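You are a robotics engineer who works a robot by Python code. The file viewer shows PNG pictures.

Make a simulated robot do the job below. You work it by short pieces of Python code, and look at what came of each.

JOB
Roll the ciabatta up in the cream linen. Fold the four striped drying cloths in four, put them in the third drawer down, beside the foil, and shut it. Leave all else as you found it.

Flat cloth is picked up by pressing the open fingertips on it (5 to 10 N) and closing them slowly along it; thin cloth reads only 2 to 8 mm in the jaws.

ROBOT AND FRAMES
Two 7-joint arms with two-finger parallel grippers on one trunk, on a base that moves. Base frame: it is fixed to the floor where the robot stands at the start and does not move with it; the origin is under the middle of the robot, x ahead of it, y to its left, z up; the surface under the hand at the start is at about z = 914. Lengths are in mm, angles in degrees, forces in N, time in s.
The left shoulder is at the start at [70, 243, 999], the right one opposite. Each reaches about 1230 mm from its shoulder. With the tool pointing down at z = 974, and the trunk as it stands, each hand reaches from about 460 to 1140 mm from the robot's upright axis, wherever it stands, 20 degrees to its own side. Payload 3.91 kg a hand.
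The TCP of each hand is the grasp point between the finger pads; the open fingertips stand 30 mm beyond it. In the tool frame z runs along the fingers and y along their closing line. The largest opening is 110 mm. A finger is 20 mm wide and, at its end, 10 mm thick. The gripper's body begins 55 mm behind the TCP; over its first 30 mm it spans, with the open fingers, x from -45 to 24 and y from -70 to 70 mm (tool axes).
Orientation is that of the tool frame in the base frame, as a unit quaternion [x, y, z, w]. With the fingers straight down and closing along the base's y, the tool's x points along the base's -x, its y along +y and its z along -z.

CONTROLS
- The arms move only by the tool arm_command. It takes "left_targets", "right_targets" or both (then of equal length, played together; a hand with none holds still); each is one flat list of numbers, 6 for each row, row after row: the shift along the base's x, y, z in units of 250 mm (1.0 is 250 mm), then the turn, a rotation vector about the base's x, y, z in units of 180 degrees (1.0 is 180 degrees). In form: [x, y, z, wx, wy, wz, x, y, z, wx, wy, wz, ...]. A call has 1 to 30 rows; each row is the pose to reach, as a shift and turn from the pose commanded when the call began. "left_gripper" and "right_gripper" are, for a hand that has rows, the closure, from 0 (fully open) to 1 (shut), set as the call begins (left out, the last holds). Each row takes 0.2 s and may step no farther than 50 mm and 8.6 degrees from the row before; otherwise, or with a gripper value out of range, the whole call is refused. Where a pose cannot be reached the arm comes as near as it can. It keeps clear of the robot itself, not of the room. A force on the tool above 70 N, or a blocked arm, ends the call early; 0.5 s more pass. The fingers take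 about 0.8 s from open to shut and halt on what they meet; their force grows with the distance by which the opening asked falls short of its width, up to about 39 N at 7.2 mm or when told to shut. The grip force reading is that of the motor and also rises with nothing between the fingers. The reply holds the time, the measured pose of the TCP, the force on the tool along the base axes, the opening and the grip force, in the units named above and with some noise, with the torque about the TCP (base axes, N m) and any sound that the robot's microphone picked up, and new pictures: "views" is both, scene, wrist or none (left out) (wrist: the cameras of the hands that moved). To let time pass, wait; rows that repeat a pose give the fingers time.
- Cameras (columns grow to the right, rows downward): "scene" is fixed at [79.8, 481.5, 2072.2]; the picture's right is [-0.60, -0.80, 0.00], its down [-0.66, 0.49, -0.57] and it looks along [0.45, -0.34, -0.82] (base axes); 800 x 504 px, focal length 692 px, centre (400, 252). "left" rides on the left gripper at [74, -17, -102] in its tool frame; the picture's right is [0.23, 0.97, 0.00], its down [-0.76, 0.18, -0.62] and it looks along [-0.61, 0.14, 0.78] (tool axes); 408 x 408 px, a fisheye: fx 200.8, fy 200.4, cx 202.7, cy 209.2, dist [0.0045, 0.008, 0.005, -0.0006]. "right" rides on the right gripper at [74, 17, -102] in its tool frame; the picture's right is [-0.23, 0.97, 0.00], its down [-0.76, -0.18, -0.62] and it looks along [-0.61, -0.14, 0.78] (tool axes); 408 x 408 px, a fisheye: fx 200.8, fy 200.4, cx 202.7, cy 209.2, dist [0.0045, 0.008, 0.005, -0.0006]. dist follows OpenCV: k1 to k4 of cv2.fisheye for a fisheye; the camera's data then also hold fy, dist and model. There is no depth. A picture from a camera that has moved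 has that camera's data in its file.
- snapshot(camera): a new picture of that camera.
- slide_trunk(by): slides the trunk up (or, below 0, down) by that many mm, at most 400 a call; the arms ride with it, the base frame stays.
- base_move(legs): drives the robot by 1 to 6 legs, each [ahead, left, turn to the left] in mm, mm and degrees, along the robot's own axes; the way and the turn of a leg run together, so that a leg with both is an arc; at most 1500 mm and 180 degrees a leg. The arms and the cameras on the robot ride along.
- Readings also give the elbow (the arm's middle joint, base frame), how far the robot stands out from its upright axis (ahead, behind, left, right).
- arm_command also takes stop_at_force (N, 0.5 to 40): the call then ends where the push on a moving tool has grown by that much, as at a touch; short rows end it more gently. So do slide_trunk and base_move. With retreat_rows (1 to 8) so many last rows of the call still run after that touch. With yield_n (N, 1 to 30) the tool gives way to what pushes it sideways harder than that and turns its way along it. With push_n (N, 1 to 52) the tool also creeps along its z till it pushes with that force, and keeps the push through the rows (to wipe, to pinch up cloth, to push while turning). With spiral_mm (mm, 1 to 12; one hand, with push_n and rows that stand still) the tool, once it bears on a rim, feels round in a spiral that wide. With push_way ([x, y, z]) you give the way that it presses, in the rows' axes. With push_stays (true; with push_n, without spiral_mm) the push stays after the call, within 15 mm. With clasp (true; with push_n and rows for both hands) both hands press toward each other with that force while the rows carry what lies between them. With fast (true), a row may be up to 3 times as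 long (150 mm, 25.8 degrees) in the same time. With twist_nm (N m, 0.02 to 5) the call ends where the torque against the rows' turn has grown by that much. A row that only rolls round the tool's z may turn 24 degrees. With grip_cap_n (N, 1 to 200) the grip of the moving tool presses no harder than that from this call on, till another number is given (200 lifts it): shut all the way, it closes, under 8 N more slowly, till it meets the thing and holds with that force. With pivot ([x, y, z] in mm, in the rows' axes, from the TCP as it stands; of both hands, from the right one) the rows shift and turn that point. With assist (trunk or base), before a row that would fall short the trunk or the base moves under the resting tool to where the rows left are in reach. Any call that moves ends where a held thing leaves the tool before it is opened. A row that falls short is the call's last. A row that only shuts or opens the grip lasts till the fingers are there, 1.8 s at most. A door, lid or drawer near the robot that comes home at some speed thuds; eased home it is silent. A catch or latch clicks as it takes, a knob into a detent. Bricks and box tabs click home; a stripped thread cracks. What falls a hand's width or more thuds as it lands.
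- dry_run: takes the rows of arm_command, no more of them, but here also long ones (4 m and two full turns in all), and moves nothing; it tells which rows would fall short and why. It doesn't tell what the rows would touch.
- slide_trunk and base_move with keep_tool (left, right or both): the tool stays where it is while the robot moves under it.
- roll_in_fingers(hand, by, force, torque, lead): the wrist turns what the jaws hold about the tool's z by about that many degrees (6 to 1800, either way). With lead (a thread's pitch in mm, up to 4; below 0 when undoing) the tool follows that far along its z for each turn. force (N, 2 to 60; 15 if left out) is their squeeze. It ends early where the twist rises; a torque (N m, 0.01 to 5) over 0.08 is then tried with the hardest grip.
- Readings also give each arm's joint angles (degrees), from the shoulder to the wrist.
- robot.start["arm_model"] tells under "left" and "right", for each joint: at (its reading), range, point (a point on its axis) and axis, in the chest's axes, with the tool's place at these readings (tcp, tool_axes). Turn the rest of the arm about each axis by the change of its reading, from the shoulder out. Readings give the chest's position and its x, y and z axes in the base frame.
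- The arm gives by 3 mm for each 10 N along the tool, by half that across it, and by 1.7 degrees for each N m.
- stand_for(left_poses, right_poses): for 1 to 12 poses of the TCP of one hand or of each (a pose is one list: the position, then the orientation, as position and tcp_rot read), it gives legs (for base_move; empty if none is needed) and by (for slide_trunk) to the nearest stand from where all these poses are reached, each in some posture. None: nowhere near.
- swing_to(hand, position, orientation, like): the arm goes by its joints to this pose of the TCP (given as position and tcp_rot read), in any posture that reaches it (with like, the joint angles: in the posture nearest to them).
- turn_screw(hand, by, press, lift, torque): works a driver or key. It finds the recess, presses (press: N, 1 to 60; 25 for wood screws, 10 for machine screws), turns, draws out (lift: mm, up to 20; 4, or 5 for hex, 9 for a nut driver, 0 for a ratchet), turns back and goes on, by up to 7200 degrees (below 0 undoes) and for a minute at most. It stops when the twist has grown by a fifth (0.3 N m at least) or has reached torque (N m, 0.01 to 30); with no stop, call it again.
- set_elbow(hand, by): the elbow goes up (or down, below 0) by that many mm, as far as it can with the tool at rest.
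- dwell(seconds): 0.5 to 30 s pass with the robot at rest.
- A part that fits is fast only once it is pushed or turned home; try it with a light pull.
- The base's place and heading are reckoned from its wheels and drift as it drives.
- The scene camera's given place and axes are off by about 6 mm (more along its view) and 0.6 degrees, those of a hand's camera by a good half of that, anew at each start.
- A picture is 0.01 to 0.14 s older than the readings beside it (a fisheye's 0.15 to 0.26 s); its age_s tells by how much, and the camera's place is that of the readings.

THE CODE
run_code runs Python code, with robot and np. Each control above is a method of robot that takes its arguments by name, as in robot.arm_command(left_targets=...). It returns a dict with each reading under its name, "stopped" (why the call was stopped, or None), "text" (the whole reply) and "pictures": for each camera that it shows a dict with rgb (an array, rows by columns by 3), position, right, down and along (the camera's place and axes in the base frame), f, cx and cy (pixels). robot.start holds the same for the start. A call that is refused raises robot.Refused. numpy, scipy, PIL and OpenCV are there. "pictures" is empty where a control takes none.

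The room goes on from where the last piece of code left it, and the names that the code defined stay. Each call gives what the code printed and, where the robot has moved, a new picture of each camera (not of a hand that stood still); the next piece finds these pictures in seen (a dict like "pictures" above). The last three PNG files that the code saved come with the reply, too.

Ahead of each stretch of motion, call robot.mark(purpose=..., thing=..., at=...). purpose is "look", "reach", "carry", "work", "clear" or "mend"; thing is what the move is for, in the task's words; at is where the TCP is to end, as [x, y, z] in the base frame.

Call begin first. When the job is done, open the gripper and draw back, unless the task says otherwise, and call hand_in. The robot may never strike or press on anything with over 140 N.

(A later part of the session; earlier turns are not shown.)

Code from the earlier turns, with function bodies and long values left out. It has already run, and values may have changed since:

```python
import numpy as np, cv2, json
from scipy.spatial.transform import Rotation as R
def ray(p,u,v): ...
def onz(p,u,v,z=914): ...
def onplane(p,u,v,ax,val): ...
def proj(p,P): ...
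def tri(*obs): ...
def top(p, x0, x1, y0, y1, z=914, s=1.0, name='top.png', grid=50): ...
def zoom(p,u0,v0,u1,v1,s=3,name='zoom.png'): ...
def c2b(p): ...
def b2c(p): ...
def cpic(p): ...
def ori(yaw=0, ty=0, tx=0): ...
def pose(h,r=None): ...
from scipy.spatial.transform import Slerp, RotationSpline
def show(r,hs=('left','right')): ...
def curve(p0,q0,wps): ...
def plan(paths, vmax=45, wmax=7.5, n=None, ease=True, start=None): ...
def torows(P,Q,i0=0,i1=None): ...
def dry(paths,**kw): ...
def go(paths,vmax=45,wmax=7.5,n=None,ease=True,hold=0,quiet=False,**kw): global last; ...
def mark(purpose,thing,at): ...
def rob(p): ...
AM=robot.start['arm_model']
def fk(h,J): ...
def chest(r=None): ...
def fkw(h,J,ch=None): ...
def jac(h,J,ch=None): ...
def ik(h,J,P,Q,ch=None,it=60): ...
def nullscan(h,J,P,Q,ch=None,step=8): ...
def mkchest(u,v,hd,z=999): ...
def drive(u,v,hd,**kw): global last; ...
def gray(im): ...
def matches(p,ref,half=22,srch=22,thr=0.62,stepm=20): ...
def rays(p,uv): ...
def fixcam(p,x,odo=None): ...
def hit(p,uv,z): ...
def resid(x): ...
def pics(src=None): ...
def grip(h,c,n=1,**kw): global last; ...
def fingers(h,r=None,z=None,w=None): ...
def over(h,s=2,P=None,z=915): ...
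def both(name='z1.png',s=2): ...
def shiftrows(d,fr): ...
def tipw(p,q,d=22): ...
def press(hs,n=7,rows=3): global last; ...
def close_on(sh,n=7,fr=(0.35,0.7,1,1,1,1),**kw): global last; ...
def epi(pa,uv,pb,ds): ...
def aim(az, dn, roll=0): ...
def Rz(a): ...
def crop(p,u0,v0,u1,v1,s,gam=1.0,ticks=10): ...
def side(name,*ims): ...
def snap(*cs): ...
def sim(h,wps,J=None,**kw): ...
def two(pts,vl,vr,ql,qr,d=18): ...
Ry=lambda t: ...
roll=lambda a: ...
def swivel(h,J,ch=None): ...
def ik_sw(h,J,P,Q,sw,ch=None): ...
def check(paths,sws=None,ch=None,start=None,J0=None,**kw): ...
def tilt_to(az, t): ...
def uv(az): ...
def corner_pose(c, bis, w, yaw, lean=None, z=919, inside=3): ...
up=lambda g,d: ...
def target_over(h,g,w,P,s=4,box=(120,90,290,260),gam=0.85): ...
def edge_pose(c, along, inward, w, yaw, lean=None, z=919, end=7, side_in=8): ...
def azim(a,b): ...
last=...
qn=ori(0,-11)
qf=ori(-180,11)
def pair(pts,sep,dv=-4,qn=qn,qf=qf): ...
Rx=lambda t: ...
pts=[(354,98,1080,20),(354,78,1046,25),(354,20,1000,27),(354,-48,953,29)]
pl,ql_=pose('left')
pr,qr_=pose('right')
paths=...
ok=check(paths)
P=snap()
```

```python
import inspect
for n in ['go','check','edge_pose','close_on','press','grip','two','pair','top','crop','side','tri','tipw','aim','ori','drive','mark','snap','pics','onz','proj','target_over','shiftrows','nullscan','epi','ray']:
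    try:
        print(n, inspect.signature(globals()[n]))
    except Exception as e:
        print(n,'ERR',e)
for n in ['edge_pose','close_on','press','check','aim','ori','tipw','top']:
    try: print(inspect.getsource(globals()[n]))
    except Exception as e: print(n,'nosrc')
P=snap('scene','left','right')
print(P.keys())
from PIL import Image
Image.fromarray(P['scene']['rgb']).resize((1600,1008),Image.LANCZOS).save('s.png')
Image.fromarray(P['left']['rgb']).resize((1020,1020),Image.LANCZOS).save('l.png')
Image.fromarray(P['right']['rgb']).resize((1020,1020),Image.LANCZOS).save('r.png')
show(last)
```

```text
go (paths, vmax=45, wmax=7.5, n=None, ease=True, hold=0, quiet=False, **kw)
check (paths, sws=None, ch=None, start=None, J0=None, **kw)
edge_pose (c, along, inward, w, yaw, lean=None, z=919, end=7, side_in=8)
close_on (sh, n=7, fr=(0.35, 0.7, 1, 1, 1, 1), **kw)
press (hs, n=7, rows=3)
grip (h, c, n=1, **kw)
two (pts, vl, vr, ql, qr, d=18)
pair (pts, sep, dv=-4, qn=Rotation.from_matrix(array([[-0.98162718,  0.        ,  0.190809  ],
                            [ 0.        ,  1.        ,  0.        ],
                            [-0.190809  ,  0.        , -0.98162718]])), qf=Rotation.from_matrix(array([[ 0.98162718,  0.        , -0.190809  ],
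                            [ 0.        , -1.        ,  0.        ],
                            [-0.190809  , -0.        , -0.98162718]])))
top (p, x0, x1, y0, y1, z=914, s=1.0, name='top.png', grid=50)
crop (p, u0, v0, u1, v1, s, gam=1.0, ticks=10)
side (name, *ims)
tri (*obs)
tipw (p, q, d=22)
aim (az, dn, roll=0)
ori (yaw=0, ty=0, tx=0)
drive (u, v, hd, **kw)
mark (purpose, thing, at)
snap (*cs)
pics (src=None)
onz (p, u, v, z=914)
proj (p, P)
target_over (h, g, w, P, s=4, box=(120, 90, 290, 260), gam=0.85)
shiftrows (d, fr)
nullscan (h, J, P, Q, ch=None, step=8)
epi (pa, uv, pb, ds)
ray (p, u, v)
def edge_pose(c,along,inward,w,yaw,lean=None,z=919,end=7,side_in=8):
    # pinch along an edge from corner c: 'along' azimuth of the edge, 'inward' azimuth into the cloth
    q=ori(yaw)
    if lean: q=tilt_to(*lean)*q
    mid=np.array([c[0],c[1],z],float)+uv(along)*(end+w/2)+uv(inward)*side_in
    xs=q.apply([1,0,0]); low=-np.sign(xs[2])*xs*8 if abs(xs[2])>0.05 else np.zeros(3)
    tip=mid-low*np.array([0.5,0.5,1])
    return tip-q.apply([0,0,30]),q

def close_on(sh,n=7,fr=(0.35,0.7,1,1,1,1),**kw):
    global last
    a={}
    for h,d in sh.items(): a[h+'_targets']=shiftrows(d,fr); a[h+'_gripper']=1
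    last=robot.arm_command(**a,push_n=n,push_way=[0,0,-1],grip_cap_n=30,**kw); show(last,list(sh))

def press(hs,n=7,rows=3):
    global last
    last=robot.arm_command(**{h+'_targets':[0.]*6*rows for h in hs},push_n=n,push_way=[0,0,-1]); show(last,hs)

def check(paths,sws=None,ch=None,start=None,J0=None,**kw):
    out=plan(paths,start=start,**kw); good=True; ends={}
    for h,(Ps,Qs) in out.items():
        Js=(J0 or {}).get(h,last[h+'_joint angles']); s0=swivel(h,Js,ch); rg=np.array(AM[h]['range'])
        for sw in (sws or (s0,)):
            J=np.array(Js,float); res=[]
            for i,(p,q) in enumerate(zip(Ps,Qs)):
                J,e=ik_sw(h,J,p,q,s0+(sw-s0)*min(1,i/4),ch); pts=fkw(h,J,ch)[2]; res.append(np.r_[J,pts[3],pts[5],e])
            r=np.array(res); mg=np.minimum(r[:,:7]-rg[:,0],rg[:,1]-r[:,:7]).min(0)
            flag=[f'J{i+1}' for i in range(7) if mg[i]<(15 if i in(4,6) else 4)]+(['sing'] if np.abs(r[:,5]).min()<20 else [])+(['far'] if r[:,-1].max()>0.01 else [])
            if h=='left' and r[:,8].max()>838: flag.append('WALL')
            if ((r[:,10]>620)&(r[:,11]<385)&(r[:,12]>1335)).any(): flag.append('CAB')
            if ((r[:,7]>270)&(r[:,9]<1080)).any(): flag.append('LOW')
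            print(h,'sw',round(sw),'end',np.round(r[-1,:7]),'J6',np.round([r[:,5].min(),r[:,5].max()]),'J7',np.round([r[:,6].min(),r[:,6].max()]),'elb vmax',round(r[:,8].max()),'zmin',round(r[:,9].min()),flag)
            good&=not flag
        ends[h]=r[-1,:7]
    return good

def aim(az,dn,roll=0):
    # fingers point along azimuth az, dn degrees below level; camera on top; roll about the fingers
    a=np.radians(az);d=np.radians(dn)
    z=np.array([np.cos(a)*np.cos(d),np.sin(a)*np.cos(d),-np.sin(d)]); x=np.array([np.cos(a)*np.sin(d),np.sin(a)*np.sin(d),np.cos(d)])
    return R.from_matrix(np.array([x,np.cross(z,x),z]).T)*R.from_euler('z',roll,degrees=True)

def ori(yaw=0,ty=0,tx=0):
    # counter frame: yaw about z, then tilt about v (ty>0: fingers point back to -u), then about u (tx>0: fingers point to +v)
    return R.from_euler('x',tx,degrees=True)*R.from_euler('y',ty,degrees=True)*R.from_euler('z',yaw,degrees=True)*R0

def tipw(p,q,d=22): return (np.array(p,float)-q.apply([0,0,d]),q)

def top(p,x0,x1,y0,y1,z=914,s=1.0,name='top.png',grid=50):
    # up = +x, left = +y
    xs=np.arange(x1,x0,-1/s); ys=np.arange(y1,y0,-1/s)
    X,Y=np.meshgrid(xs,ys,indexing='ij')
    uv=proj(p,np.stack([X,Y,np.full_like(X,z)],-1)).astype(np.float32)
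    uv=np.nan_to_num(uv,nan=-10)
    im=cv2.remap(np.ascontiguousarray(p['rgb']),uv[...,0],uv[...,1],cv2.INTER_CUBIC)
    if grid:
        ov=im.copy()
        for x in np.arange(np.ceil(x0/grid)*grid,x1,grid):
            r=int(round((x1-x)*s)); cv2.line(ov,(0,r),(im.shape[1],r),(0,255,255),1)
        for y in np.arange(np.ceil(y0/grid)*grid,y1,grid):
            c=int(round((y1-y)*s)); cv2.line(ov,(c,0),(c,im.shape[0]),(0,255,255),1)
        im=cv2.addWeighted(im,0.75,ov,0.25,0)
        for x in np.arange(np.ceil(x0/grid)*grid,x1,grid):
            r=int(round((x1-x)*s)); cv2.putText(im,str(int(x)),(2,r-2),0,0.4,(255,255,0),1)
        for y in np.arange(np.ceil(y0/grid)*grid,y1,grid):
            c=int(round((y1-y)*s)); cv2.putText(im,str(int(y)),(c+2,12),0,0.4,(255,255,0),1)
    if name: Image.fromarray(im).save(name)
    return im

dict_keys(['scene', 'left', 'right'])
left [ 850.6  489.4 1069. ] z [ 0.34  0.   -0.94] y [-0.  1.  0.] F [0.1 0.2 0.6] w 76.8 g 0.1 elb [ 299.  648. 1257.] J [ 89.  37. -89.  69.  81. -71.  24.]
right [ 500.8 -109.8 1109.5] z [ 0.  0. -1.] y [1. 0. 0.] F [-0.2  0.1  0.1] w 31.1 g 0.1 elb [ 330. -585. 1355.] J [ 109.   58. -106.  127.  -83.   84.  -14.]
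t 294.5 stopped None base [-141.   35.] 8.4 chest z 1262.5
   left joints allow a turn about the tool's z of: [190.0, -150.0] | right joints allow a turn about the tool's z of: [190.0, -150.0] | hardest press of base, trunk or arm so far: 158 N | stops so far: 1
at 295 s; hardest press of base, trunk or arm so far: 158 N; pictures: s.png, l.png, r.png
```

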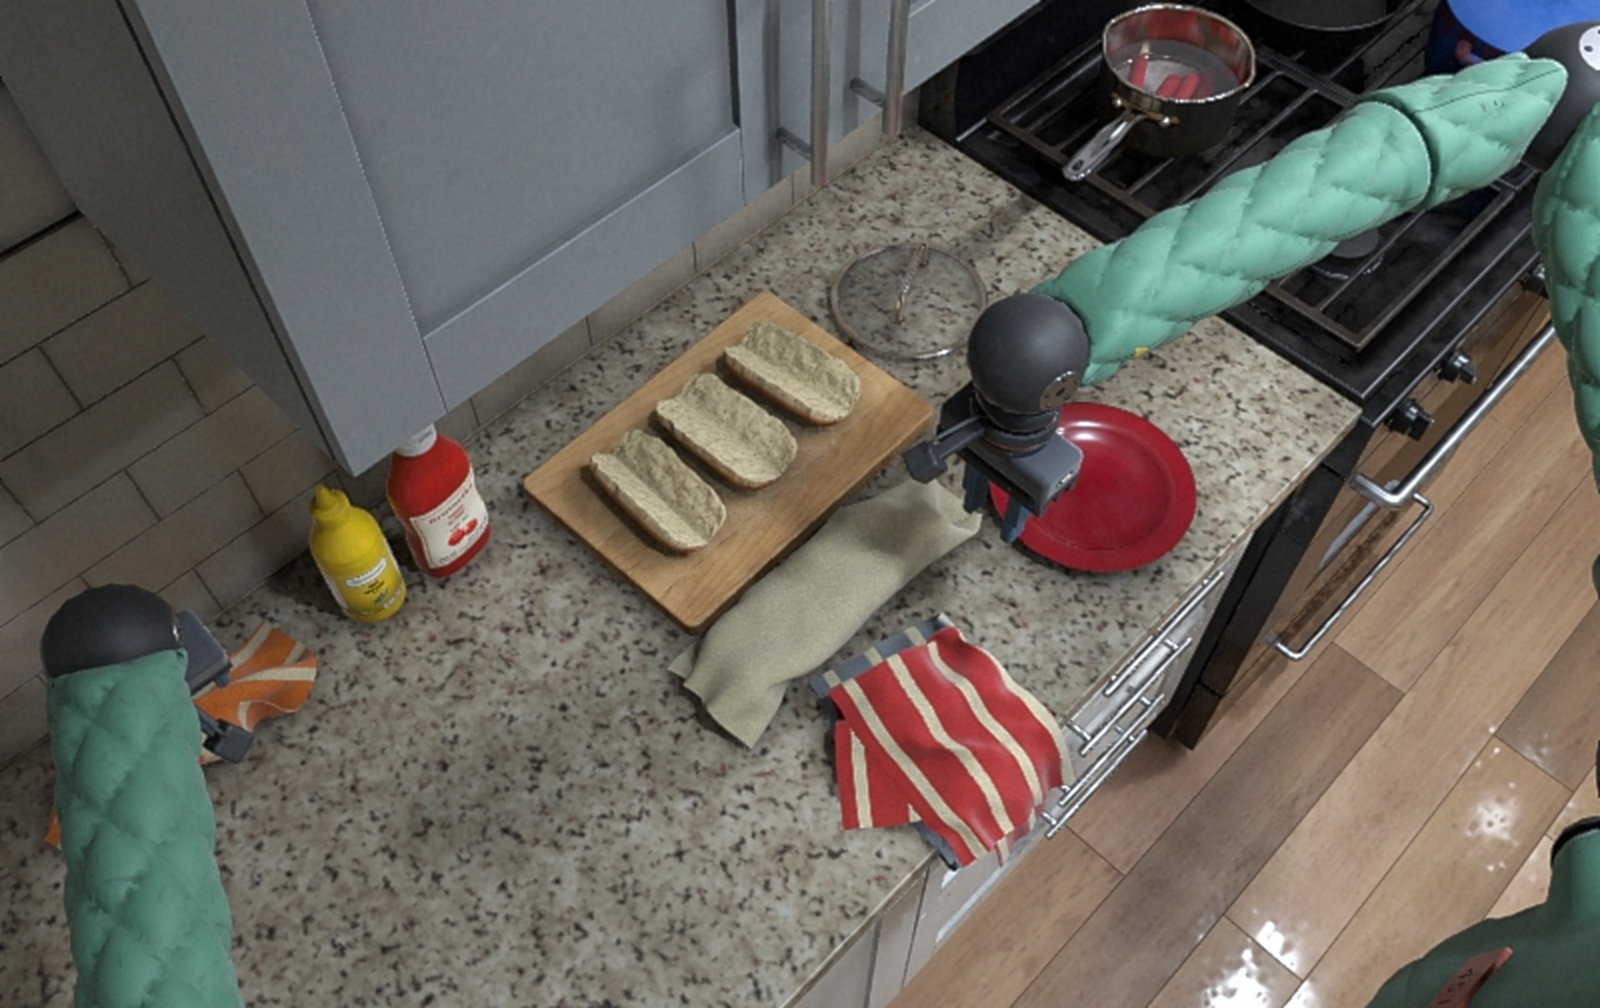

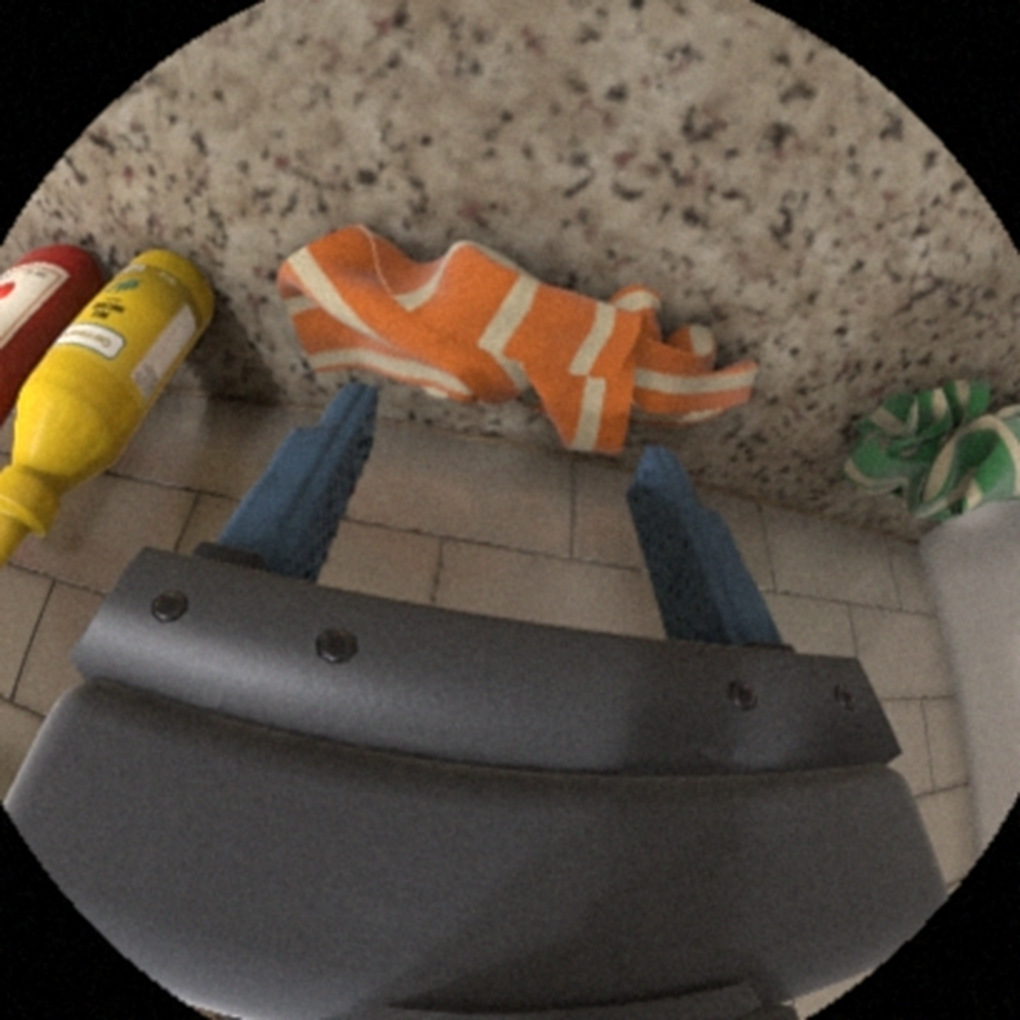

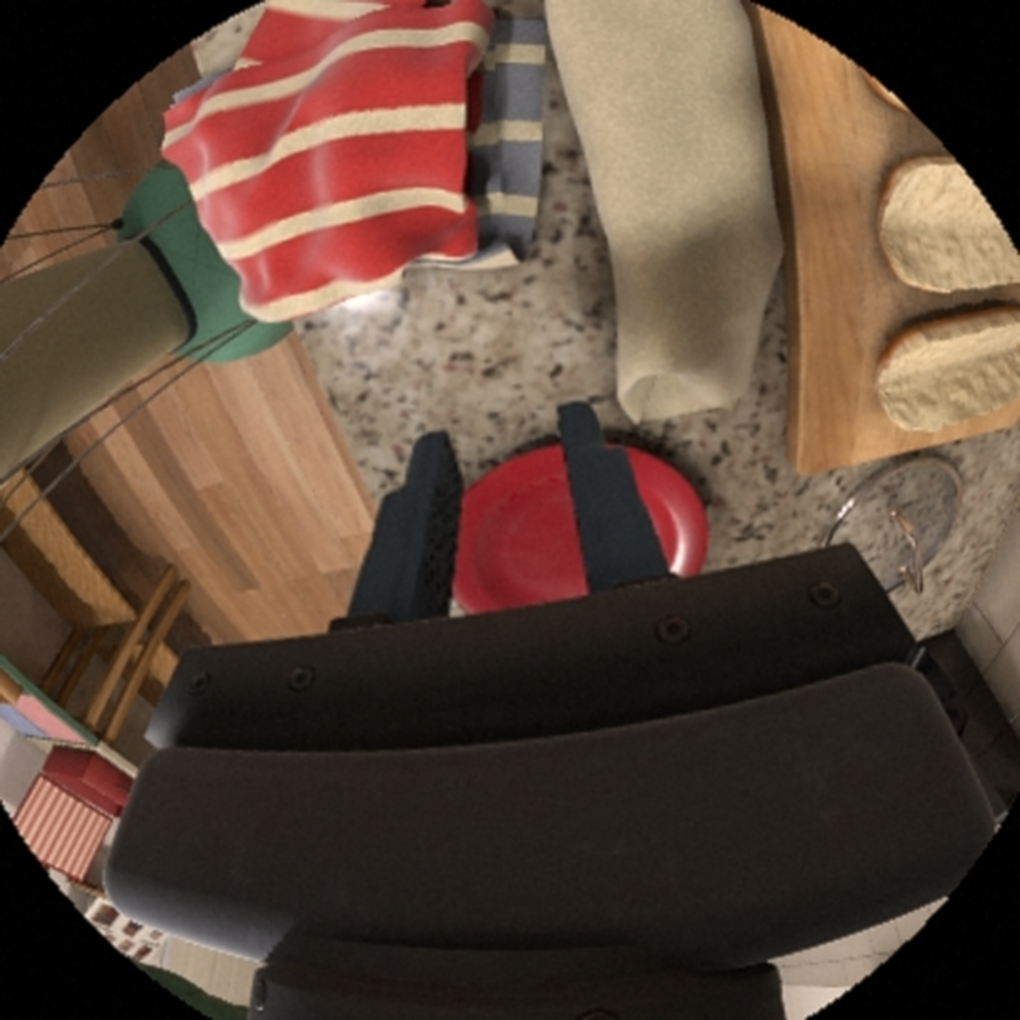

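```python
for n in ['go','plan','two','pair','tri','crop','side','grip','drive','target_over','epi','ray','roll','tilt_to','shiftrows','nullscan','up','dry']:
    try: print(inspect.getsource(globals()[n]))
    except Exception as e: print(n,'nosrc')
P=snap('scene','left')
im=crop(P['left'],100,80,310,195,8,0.9)
side('a.png',im)
top(P['left'],820,1020,330,680,z=918,s=4,name='b.png',grid=20)
top(P['scene'],820,1020,330,680,z=918,s=4,name='c.png',grid=20)
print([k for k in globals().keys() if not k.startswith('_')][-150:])
```

```text
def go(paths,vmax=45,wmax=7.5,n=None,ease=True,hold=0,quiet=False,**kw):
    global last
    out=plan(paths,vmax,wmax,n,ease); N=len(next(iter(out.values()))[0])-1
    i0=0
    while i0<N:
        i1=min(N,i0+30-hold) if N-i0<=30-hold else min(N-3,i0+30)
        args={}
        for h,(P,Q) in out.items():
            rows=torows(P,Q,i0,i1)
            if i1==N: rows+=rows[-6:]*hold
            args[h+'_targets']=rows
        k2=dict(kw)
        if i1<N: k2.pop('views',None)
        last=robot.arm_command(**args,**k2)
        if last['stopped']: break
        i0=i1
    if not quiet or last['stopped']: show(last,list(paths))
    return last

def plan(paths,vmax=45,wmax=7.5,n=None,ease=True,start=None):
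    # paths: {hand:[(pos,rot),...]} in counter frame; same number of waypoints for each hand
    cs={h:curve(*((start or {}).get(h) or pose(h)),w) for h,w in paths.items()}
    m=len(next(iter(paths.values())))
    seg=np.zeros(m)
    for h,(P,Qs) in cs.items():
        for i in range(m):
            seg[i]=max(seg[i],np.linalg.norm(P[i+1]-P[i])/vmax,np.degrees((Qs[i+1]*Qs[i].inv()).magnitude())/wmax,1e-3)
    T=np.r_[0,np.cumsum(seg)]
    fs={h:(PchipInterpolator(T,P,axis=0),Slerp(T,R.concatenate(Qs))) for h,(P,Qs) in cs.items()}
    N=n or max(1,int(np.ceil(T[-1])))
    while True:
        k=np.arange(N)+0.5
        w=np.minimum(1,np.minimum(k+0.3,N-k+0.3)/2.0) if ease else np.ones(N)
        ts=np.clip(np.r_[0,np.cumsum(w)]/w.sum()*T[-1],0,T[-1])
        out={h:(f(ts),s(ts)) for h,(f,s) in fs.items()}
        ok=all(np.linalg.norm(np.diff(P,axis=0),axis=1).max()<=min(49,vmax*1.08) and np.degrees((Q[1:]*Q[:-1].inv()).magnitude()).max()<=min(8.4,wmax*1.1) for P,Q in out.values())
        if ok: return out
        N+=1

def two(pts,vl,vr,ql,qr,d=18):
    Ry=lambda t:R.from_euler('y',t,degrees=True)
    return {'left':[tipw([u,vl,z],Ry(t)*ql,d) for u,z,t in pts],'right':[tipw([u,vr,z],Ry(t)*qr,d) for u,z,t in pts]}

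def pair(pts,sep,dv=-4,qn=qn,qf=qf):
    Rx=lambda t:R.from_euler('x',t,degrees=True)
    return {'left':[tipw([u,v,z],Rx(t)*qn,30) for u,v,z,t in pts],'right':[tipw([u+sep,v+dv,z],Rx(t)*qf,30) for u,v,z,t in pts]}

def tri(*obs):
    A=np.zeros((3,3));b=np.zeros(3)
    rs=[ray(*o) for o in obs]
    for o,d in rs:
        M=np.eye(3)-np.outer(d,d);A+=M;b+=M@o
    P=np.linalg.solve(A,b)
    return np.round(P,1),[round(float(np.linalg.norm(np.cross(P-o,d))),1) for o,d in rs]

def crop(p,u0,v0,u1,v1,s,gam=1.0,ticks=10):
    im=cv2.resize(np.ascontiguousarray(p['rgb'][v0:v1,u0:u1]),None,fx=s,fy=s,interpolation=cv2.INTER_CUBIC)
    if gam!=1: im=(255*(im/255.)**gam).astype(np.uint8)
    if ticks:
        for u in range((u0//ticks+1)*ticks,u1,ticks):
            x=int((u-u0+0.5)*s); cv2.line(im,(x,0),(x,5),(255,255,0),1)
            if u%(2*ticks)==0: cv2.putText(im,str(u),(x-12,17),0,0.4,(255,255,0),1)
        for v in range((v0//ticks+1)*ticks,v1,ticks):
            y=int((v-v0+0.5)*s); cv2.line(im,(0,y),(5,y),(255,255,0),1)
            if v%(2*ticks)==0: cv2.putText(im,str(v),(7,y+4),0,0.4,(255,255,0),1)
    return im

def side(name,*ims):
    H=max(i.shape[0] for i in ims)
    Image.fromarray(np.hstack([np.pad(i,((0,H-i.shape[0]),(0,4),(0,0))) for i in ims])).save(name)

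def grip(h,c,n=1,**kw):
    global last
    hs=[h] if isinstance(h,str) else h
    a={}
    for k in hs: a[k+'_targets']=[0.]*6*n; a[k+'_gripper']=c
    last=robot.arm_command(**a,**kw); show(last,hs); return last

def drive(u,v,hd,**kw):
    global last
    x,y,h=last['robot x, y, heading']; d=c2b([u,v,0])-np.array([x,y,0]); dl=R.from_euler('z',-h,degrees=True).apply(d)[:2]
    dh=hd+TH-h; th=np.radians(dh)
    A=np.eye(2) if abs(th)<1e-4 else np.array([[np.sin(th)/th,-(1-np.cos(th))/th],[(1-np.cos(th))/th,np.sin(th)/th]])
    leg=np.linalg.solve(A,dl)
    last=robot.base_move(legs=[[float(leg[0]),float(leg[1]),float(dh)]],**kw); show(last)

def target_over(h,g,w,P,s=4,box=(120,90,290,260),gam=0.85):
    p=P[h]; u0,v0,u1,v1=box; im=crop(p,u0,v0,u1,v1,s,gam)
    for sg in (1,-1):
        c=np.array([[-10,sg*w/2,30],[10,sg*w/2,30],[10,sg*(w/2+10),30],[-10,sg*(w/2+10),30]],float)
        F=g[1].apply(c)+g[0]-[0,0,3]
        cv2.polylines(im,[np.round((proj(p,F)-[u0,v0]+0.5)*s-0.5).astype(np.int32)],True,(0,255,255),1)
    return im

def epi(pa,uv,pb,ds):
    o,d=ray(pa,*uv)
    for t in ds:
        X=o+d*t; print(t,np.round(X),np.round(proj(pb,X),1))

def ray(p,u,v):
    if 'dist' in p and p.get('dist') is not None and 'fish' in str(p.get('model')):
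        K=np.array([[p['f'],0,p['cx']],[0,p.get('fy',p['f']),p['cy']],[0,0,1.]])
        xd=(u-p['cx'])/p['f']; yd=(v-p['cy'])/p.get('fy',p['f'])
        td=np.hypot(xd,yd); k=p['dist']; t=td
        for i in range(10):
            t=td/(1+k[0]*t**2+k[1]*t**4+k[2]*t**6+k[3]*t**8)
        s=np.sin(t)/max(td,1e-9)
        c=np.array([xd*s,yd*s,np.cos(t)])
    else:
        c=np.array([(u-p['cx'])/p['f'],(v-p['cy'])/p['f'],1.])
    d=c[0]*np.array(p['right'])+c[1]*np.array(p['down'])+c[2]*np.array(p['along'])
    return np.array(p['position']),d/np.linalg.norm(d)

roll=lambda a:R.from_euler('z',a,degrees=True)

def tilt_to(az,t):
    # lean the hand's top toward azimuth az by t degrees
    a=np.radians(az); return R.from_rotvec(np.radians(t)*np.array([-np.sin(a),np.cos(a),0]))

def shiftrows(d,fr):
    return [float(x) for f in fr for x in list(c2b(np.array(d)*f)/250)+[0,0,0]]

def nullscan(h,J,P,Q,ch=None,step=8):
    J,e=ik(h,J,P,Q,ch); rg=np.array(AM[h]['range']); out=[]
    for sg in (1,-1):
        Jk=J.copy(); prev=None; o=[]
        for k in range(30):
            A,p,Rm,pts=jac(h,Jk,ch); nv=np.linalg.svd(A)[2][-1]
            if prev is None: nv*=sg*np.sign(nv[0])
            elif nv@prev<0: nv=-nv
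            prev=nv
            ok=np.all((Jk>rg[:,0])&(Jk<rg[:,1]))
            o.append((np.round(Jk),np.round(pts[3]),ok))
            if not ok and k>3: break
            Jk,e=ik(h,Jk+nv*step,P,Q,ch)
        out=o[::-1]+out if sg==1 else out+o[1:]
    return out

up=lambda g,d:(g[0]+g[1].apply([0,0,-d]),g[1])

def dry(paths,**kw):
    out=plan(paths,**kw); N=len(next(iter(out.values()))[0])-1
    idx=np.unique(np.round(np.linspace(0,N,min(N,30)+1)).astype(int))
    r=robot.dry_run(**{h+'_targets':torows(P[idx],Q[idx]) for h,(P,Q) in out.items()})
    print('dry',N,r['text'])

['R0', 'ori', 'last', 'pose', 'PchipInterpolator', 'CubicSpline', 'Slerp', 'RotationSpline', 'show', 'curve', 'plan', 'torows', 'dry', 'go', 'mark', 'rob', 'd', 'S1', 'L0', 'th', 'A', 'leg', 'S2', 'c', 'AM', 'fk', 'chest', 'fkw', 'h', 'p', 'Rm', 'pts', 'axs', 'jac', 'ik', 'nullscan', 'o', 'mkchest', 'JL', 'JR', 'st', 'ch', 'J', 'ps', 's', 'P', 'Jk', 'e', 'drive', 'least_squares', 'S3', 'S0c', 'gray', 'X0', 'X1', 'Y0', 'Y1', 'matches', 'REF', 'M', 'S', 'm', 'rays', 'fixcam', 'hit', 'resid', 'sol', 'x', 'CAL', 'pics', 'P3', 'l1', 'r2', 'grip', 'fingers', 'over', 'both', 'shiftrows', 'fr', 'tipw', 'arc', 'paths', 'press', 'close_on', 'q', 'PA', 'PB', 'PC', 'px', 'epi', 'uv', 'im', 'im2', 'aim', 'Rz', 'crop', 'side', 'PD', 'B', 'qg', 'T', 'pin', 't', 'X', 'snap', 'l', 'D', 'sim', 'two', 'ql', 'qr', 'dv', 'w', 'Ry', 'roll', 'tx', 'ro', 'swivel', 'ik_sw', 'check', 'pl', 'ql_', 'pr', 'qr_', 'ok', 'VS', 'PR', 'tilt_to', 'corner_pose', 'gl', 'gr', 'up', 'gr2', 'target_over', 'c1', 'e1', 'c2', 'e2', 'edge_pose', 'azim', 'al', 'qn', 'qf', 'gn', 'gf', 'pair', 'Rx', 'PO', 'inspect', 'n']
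at 295 s; hardest press of base, trunk or arm so far: 158 N; pictures: a.png, b.png, c.png
```

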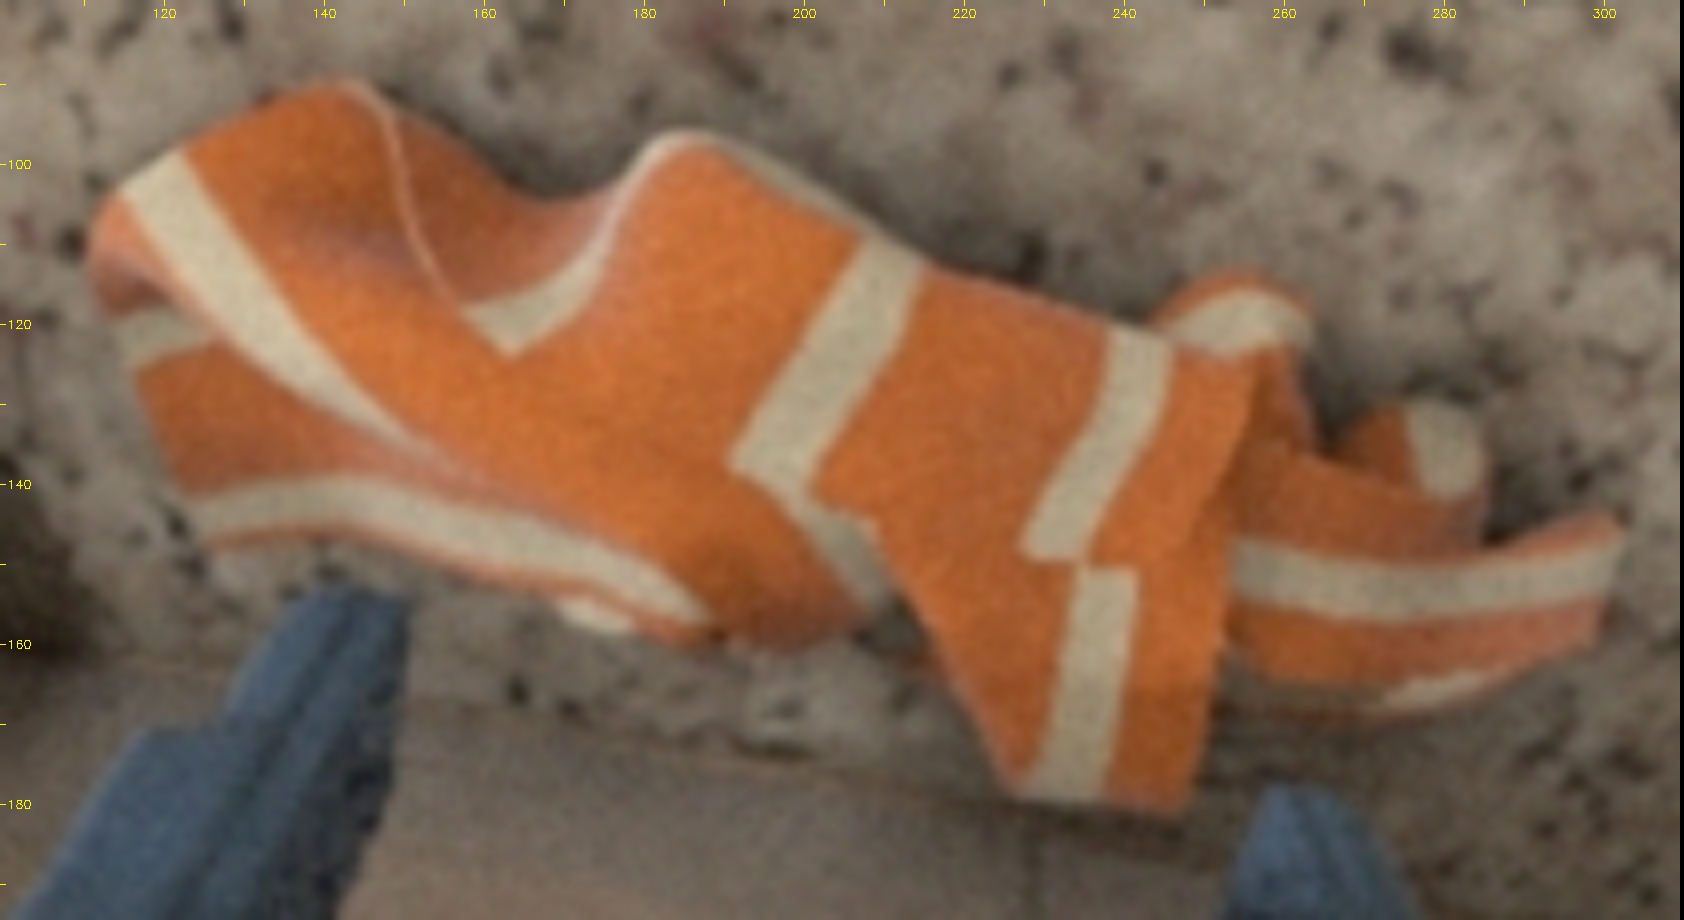

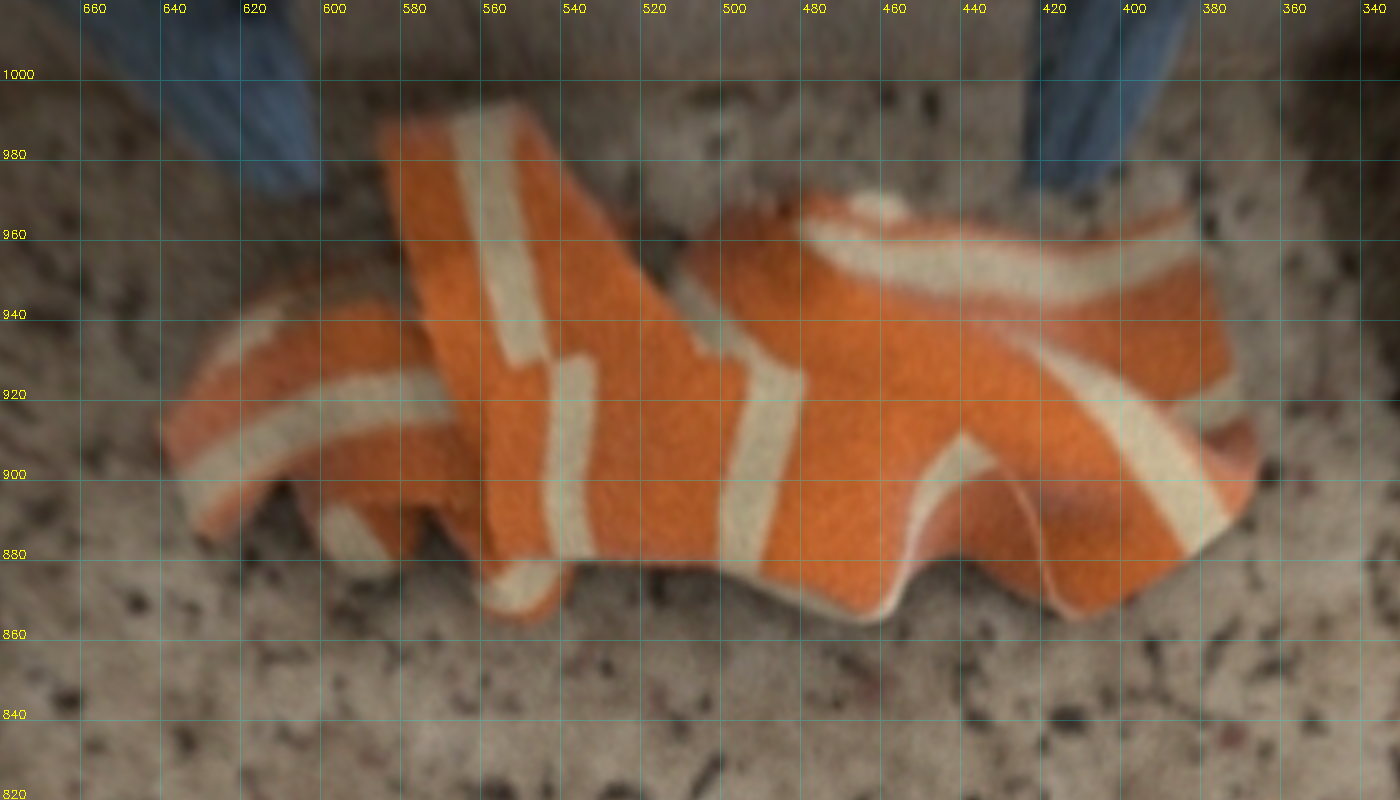

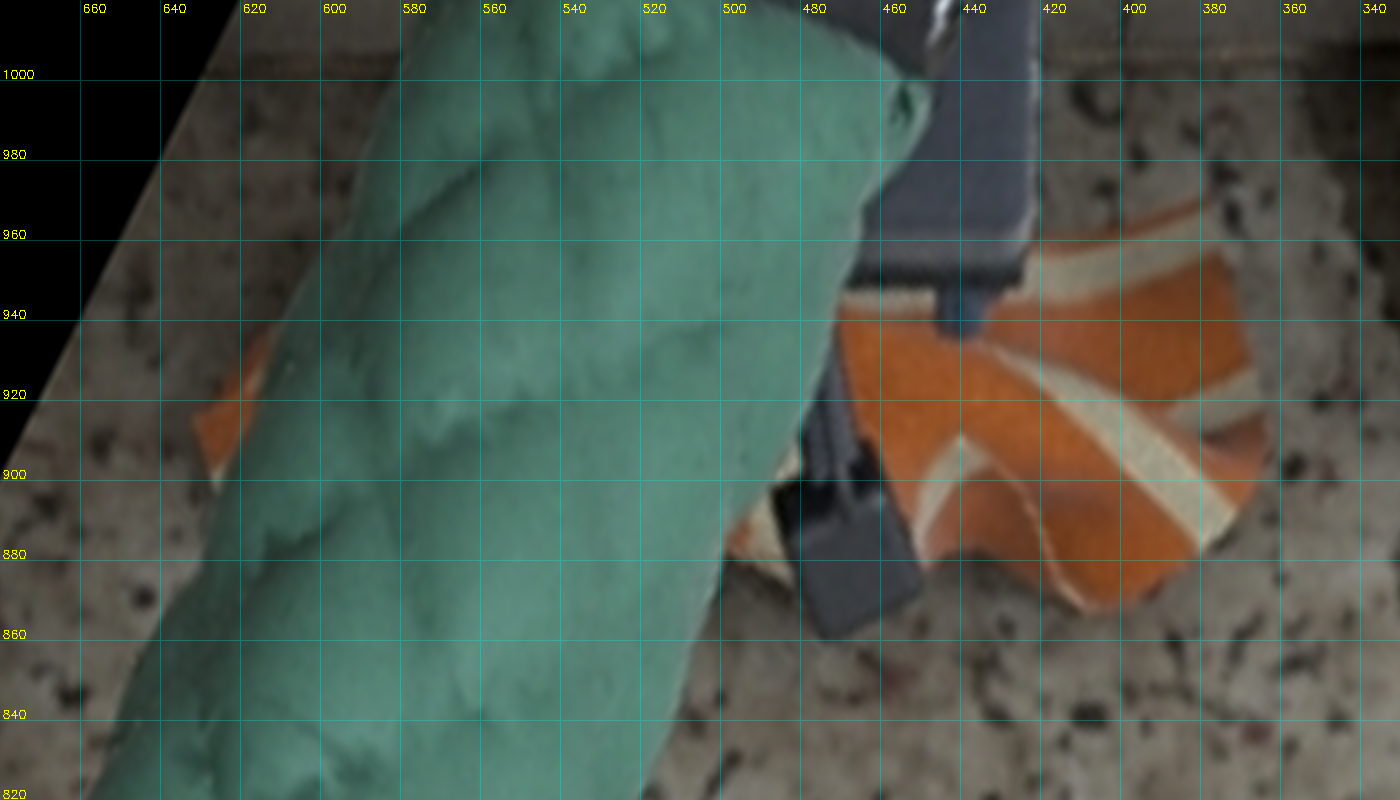

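```python
print(tri((P['left'],125.5,148.5),(P['scene'],*proj(P['scene'],np.array([970,379,918.])))))
g=edge_pose((969,381),95,185,52,3,lean=(180,27),end=8,side_in=12)
print(g[0],g[1].apply([0,0,1]))
pa={'left':[(g[0]+[-25,5,60],g[1]),(g[0]+[0,0,18],g[1]),g]}
print(check(pa)); dry(pa)
side('a.png',target_over('left',g,52,P,s=8,box=(100,80,230,180)))
print(np.array(AM['left']['range']),np.array(AM['right']['range']))
```

```text
(array([978.8, 378.6, 907. ]), [1.0, 1.0])
[944.0217951  414.03409465 949.3571423 ] [ 0.4539905  -0.         -0.89100652]
left sw -1 end [ 81.  23. -90.  49.  76. -57.  24.] J6 [-71. -57.] J7 [23. 28.] elb vmax 640 zmin 1186 []
True
dry 5 every row is in reach
[[ -66.  170.]
 [ -23.  147.]
 [-147.  147.]
 [   2.  144.]
 [-164.  164.]
 [-115.  115.]
 [-172.  172.]] [[ -66.  170.]
 [ -23.  147.]
 [-147.  147.]
 [   2.  144.]
 [-164.  164.]
 [-115.  115.]
 [-172.  172.]]
at 295 s; hardest press of base, trunk or arm so far: 158 N; pictures: scene, a.png
```

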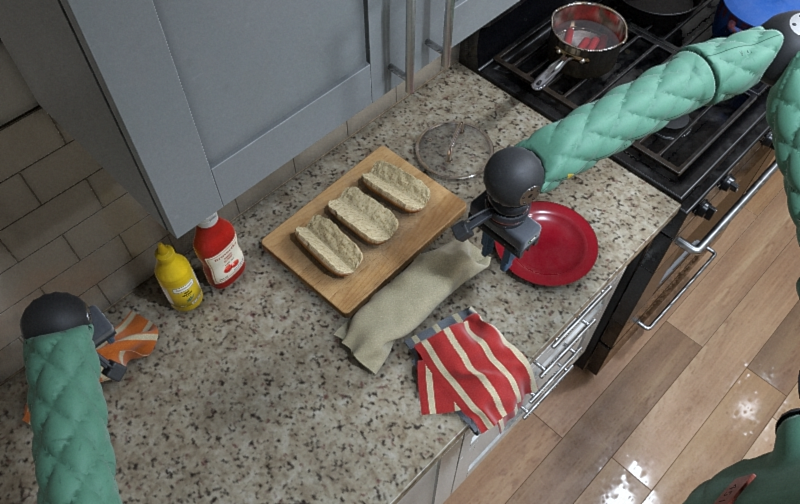

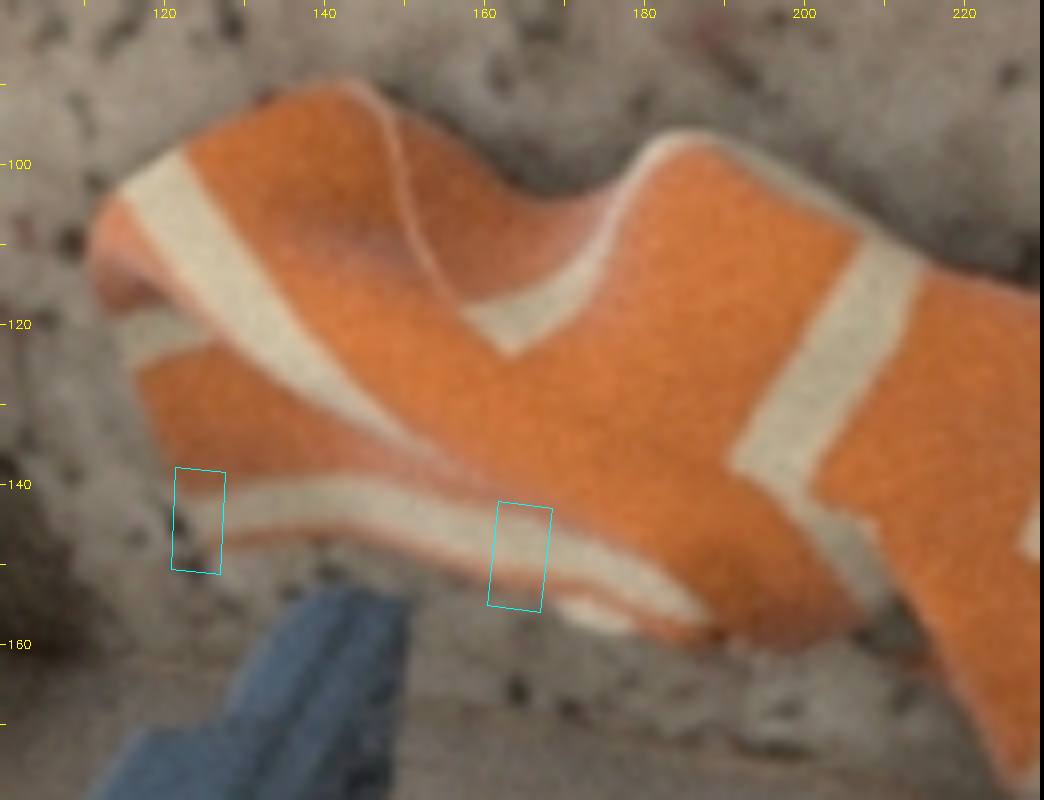

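```python
g=edge_pose((970,381),95,185,52,3,lean=(180,27),end=7,side_in=11)
pa={'left':[(g[0]+[-25,5,60],g[1]),(g[0]+[0,0,18],g[1]),(g[0]+[0,0,2],g[1])]}
mark('reach','orange striped cloth',g[0])
go(pa,vmax=35,left_gripper=1-52/110)
press(['left'],7,3)
close_on({'left':[0,0,0]},7)
```

```text
left [945.8 412.9 951.5] z [ 0.46 -0.   -0.89] y [-0.05  1.   -0.02] F [0.3 0.1 0.5] w 51.9 g 0.0 elb [ 367.  541. 1190.] J [ 82.  24. -88.  51.  75. -58.  26.]
t 296.4 stopped None base [-141.   35.] 8.4 chest z 1263.9
   left joints allow a turn about the tool's z of: [190.0, -150.0] | hardest press of base, trunk or arm so far: 158 N | stops so far: 1
left [946.  412.8 945.8] z [ 0.46 -0.   -0.89] y [-0.05  1.   -0.03] F [0.9 0.9 5.7] w 51.7 g 0.0 elb [ 367.  540. 1186.] J [ 81.  24. -88.  51.  74. -57.  26.]
t 297.2 stopped None base [-141.   35.] 8.4 chest z 1264.0
   left joints allow a turn about the tool's z of: [190.0, -150.0] | hardest press of base, trunk or arm so far: 158 N | stops so far: 1
left [946.1 412.1 946.4] z [ 0.46  0.   -0.89] y [-0.05  1.   -0.02] F [ 0.6 -1.1  6.7] w 2.0 g 38.8 elb [ 368.  540. 1186.] J [ 81.  24. -88.  51.  74. -57.  26.]
t 300.2 stopped None base [-141.   35.] 8.4 chest z 1263.9
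   left joints allow a turn about the tool's z of: [190.0, -150.0] | hardest press of base, trunk or arm so far: 158 N | stops so far: 1
at 300 s; hardest press of base, trunk or arm so far: 158 N; pictures: scene, left
```

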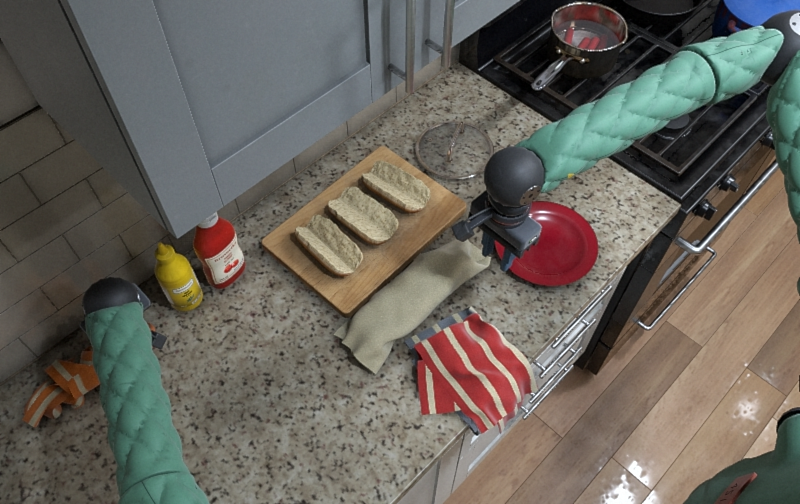

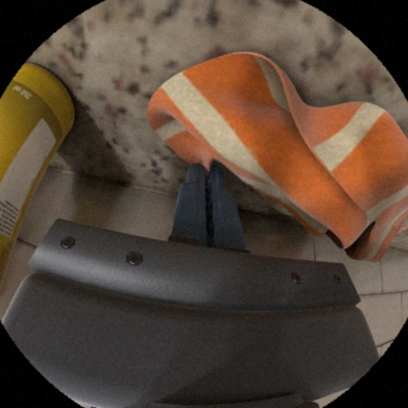

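```python
print(last.keys())
print(fkw('left',np.array(last['left_joint angles']))[2].round())
print(fkw('right',np.array(last['right_joint angles']))[2].round())
```

```text
dict_keys(['stopped', 'text', 'time', 'left_position', 'left_tcp_rot', 'left_ft_force', 'left_mean force', 'left_moment', 'left_width', 'left_grip_force', 'left_joint angles', 'left_elbow', 'right_position', 'right_tcp_rot', 'right_ft_force', 'right_mean force', 'right_moment', 'right_width', 'right_grip_force', 'right_joint angles', 'right_elbow', "left joints allow a turn about the tool's z of", 'trunk travel left (down, up)', 'robot x, y, heading', 'stands out', 'chest position', 'chest axes', 'hardest press of base, trunk or arm so far', 'stops so far', 'pictures'])
[[ -89.  199. 1265.]
 [-102.  284. 1265.]
 [  34.  370. 1242.]
 [ 371.  538. 1186.]
 [ 533.  521. 1165.]
 [ 851.  411. 1126.]
 [ 877.  411. 1078.]]
[[ -44. -110. 1264.]
 [ -31. -196. 1264.]
 [  70. -319. 1292.]
 [ 335. -585. 1355.]
 [ 409. -440. 1342.]
 [ 491. -112. 1306.]
 [ 491. -112. 1251.]]
at 300 s; hardest press of base, trunk or arm so far: 158 N; pictures: none, as the robot has not moved
```

```python
def posture(h,p,q,ch,sw,J0=None):
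    J=np.array(J0 if J0 is not None else last[h+'_joint angles'],float)
    p0,Rm,_,_=fkw(h,J,ch); q0=R.from_matrix(Rm)
    sl=Slerp([0,1],R.concatenate([q0,q]))
    for f in np.linspace(0.1,1,10):
        J,e=ik_sw(h,J,p0+(np.array(p)-p0)*f,sl(f),sw,ch)
    return J
def seq(paths,ch,sw,**kw):
    st={h:w[0] for h,w in paths.items()}; J0={h:posture(h,*st[h],ch,sw) for h in paths}
    return check({h:w[1:] for h,w in paths.items()},ch=ch,start=st,J0=J0,**kw)
print('sw',swivel('left',last['left_joint angles']),swivel('right',last['right_joint angles']))
for stand in [(-260,100,10),(-280,180,0),(-260,35,15)]:
    ch=mkchest(*stand,1263); print(stand)
    # option 1: free edges on the right (v=200), fold at 400
    o1=pair([(345,200,1330,0),(345,330,1180,-15),(345,470,1050,-20),(345,400,1110,0),(345,270,1070,25),(345,205,935,40)],265)
    o2=pair([(345,400,1330,0),(345,270,1180,15),(345,130,1050,20),(345,200,1110,0),(345,330,1070,-25),(345,395,935,-40)],265)
    seq(o1,ch,15); seq(o2,ch,15)
    t=two([(360,921,-55),(380,1050,-45),(345,1180,-20),(450,1100,0),(520,1020,10),(470,1060,-10),(380,1010,-40),(335,935,-55)],385,215,ori(-90),ori(-90))
    seq(t,ch,15)
```

```text
sw -1.8825448447843889 8.623374123559293
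(-260, 100, 10)
left sw 15 end [  93.   13. -112.  114.   73. -109.   87.] J6 [-109.  -55.] J7 [44. 87.] elb vmax 855 zmin 1280 ['WALL']
right sw 15 end [  90.   34. -109.   81.  -45.   51.   31.] J6 [ 51. 109.] J7 [31. 62.] elb vmax 192 zmin 1255 ['J2', 'CAB']
left sw 15 end [  96.   62. -117.  119.  111.  -35.   33.] J6 [-95. -35.] J7 [33. 88.] elb vmax 855 zmin 1279 ['WALL']
right sw 15 end [  78.  -32. -294.    7.   82.  115.   36.] J6 [ 71. 116.] J7 [36. 63.] elb vmax 209 zmin 1183 ['J2', 'J3', 'J6', 'far', 'CAB']
left sw 15 end [  89.   55. -120.  137.    7.  -68.   10.] J6 [-84. -63.] J7 [-47.  10.] elb vmax 827 zmin 1237 []
right sw 15 end [  90.   20. -119.  130. -153.  102.   38.] J6 [ 77. 102.] J7 [-18.  38.] elb vmax -187 zmin 1240 ['J5']
(-280, 180, 0)
left sw 15 end [  93.   15. -112.  111.   78. -110.   92.] J6 [-110.  -54.] J7 [55. 92.] elb vmax 912 zmin 1279 ['WALL']
right sw 15 end [  86.   17. -287.  -55.  141.   64.   17.] J6 [ 64. 109.] J7 [17. 53.] elb vmax 225 zmin 1242 ['J2', 'J3', 'J4', 'far', 'CAB']
left sw 15 end [  98.   67. -120.  124.   99.  -31.   49.] J6 [-96. -31.] J7 [49. 93.] elb vmax 910 zmin 1280 ['WALL']
right sw 15 end [  79.  -35. -294.    2.   81.  113.   34.] J6 [ 75. 114.] J7 [34. 55.] elb vmax 219 zmin 1171 ['J2', 'J3', 'J4', 'J6', 'far', 'CAB']
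left sw 15 end [  89.   55. -123.  139.    7.  -78.   17.] J6 [-82. -68.] J7 [-40.  17.] elb vmax 849 zmin 1235 ['WALL']
right sw 15 end [  90.   21. -119.  129. -158.   94.   31.] J6 [75. 94.] J7 [-27.  31.] elb vmax -209 zmin 1243 ['J5']
(-260, 35, 15)
left sw 15 end [  93.   15. -112.  115.   69. -108.   82.] J6 [-108.  -57.] J7 [34. 82.] elb vmax 799 zmin 1280 []
right sw 15 end [  90.   35. -109.   81.  -47.   48.   36.] J6 [ 48. 110.] J7 [36. 63.] elb vmax 174 zmin 1256 ['J2', 'far', 'CAB']
left sw 15 end [  95.   60. -116.  113.  120.  -39.   21.] J6 [-94. -39.] J7 [21. 83.] elb vmax 800 zmin 1278 []
right sw 15 end [  83.  -22. -109.   11.  -93.  117.   49.] J6 [ 69. 117.] J7 [48. 65.] elb vmax 171 zmin 1194 ['J2', 'J6', 'far', 'CAB']
left sw 15 end [  90.   57. -120.  133.    8.  -58.    5.] J6 [-85. -56.] J7 [-54.   5.] elb vmax 790 zmin 1239 []
right sw 15 end [  90.   18. -118.  126. -149.  104.   40.] J6 [ 78. 104.] J7 [-15.  40.] elb vmax -173 zmin 1241 ['J5']
at 300 s; hardest press of base, trunk or arm so far: 158 N; pictures: none, as the robot has not moved
```

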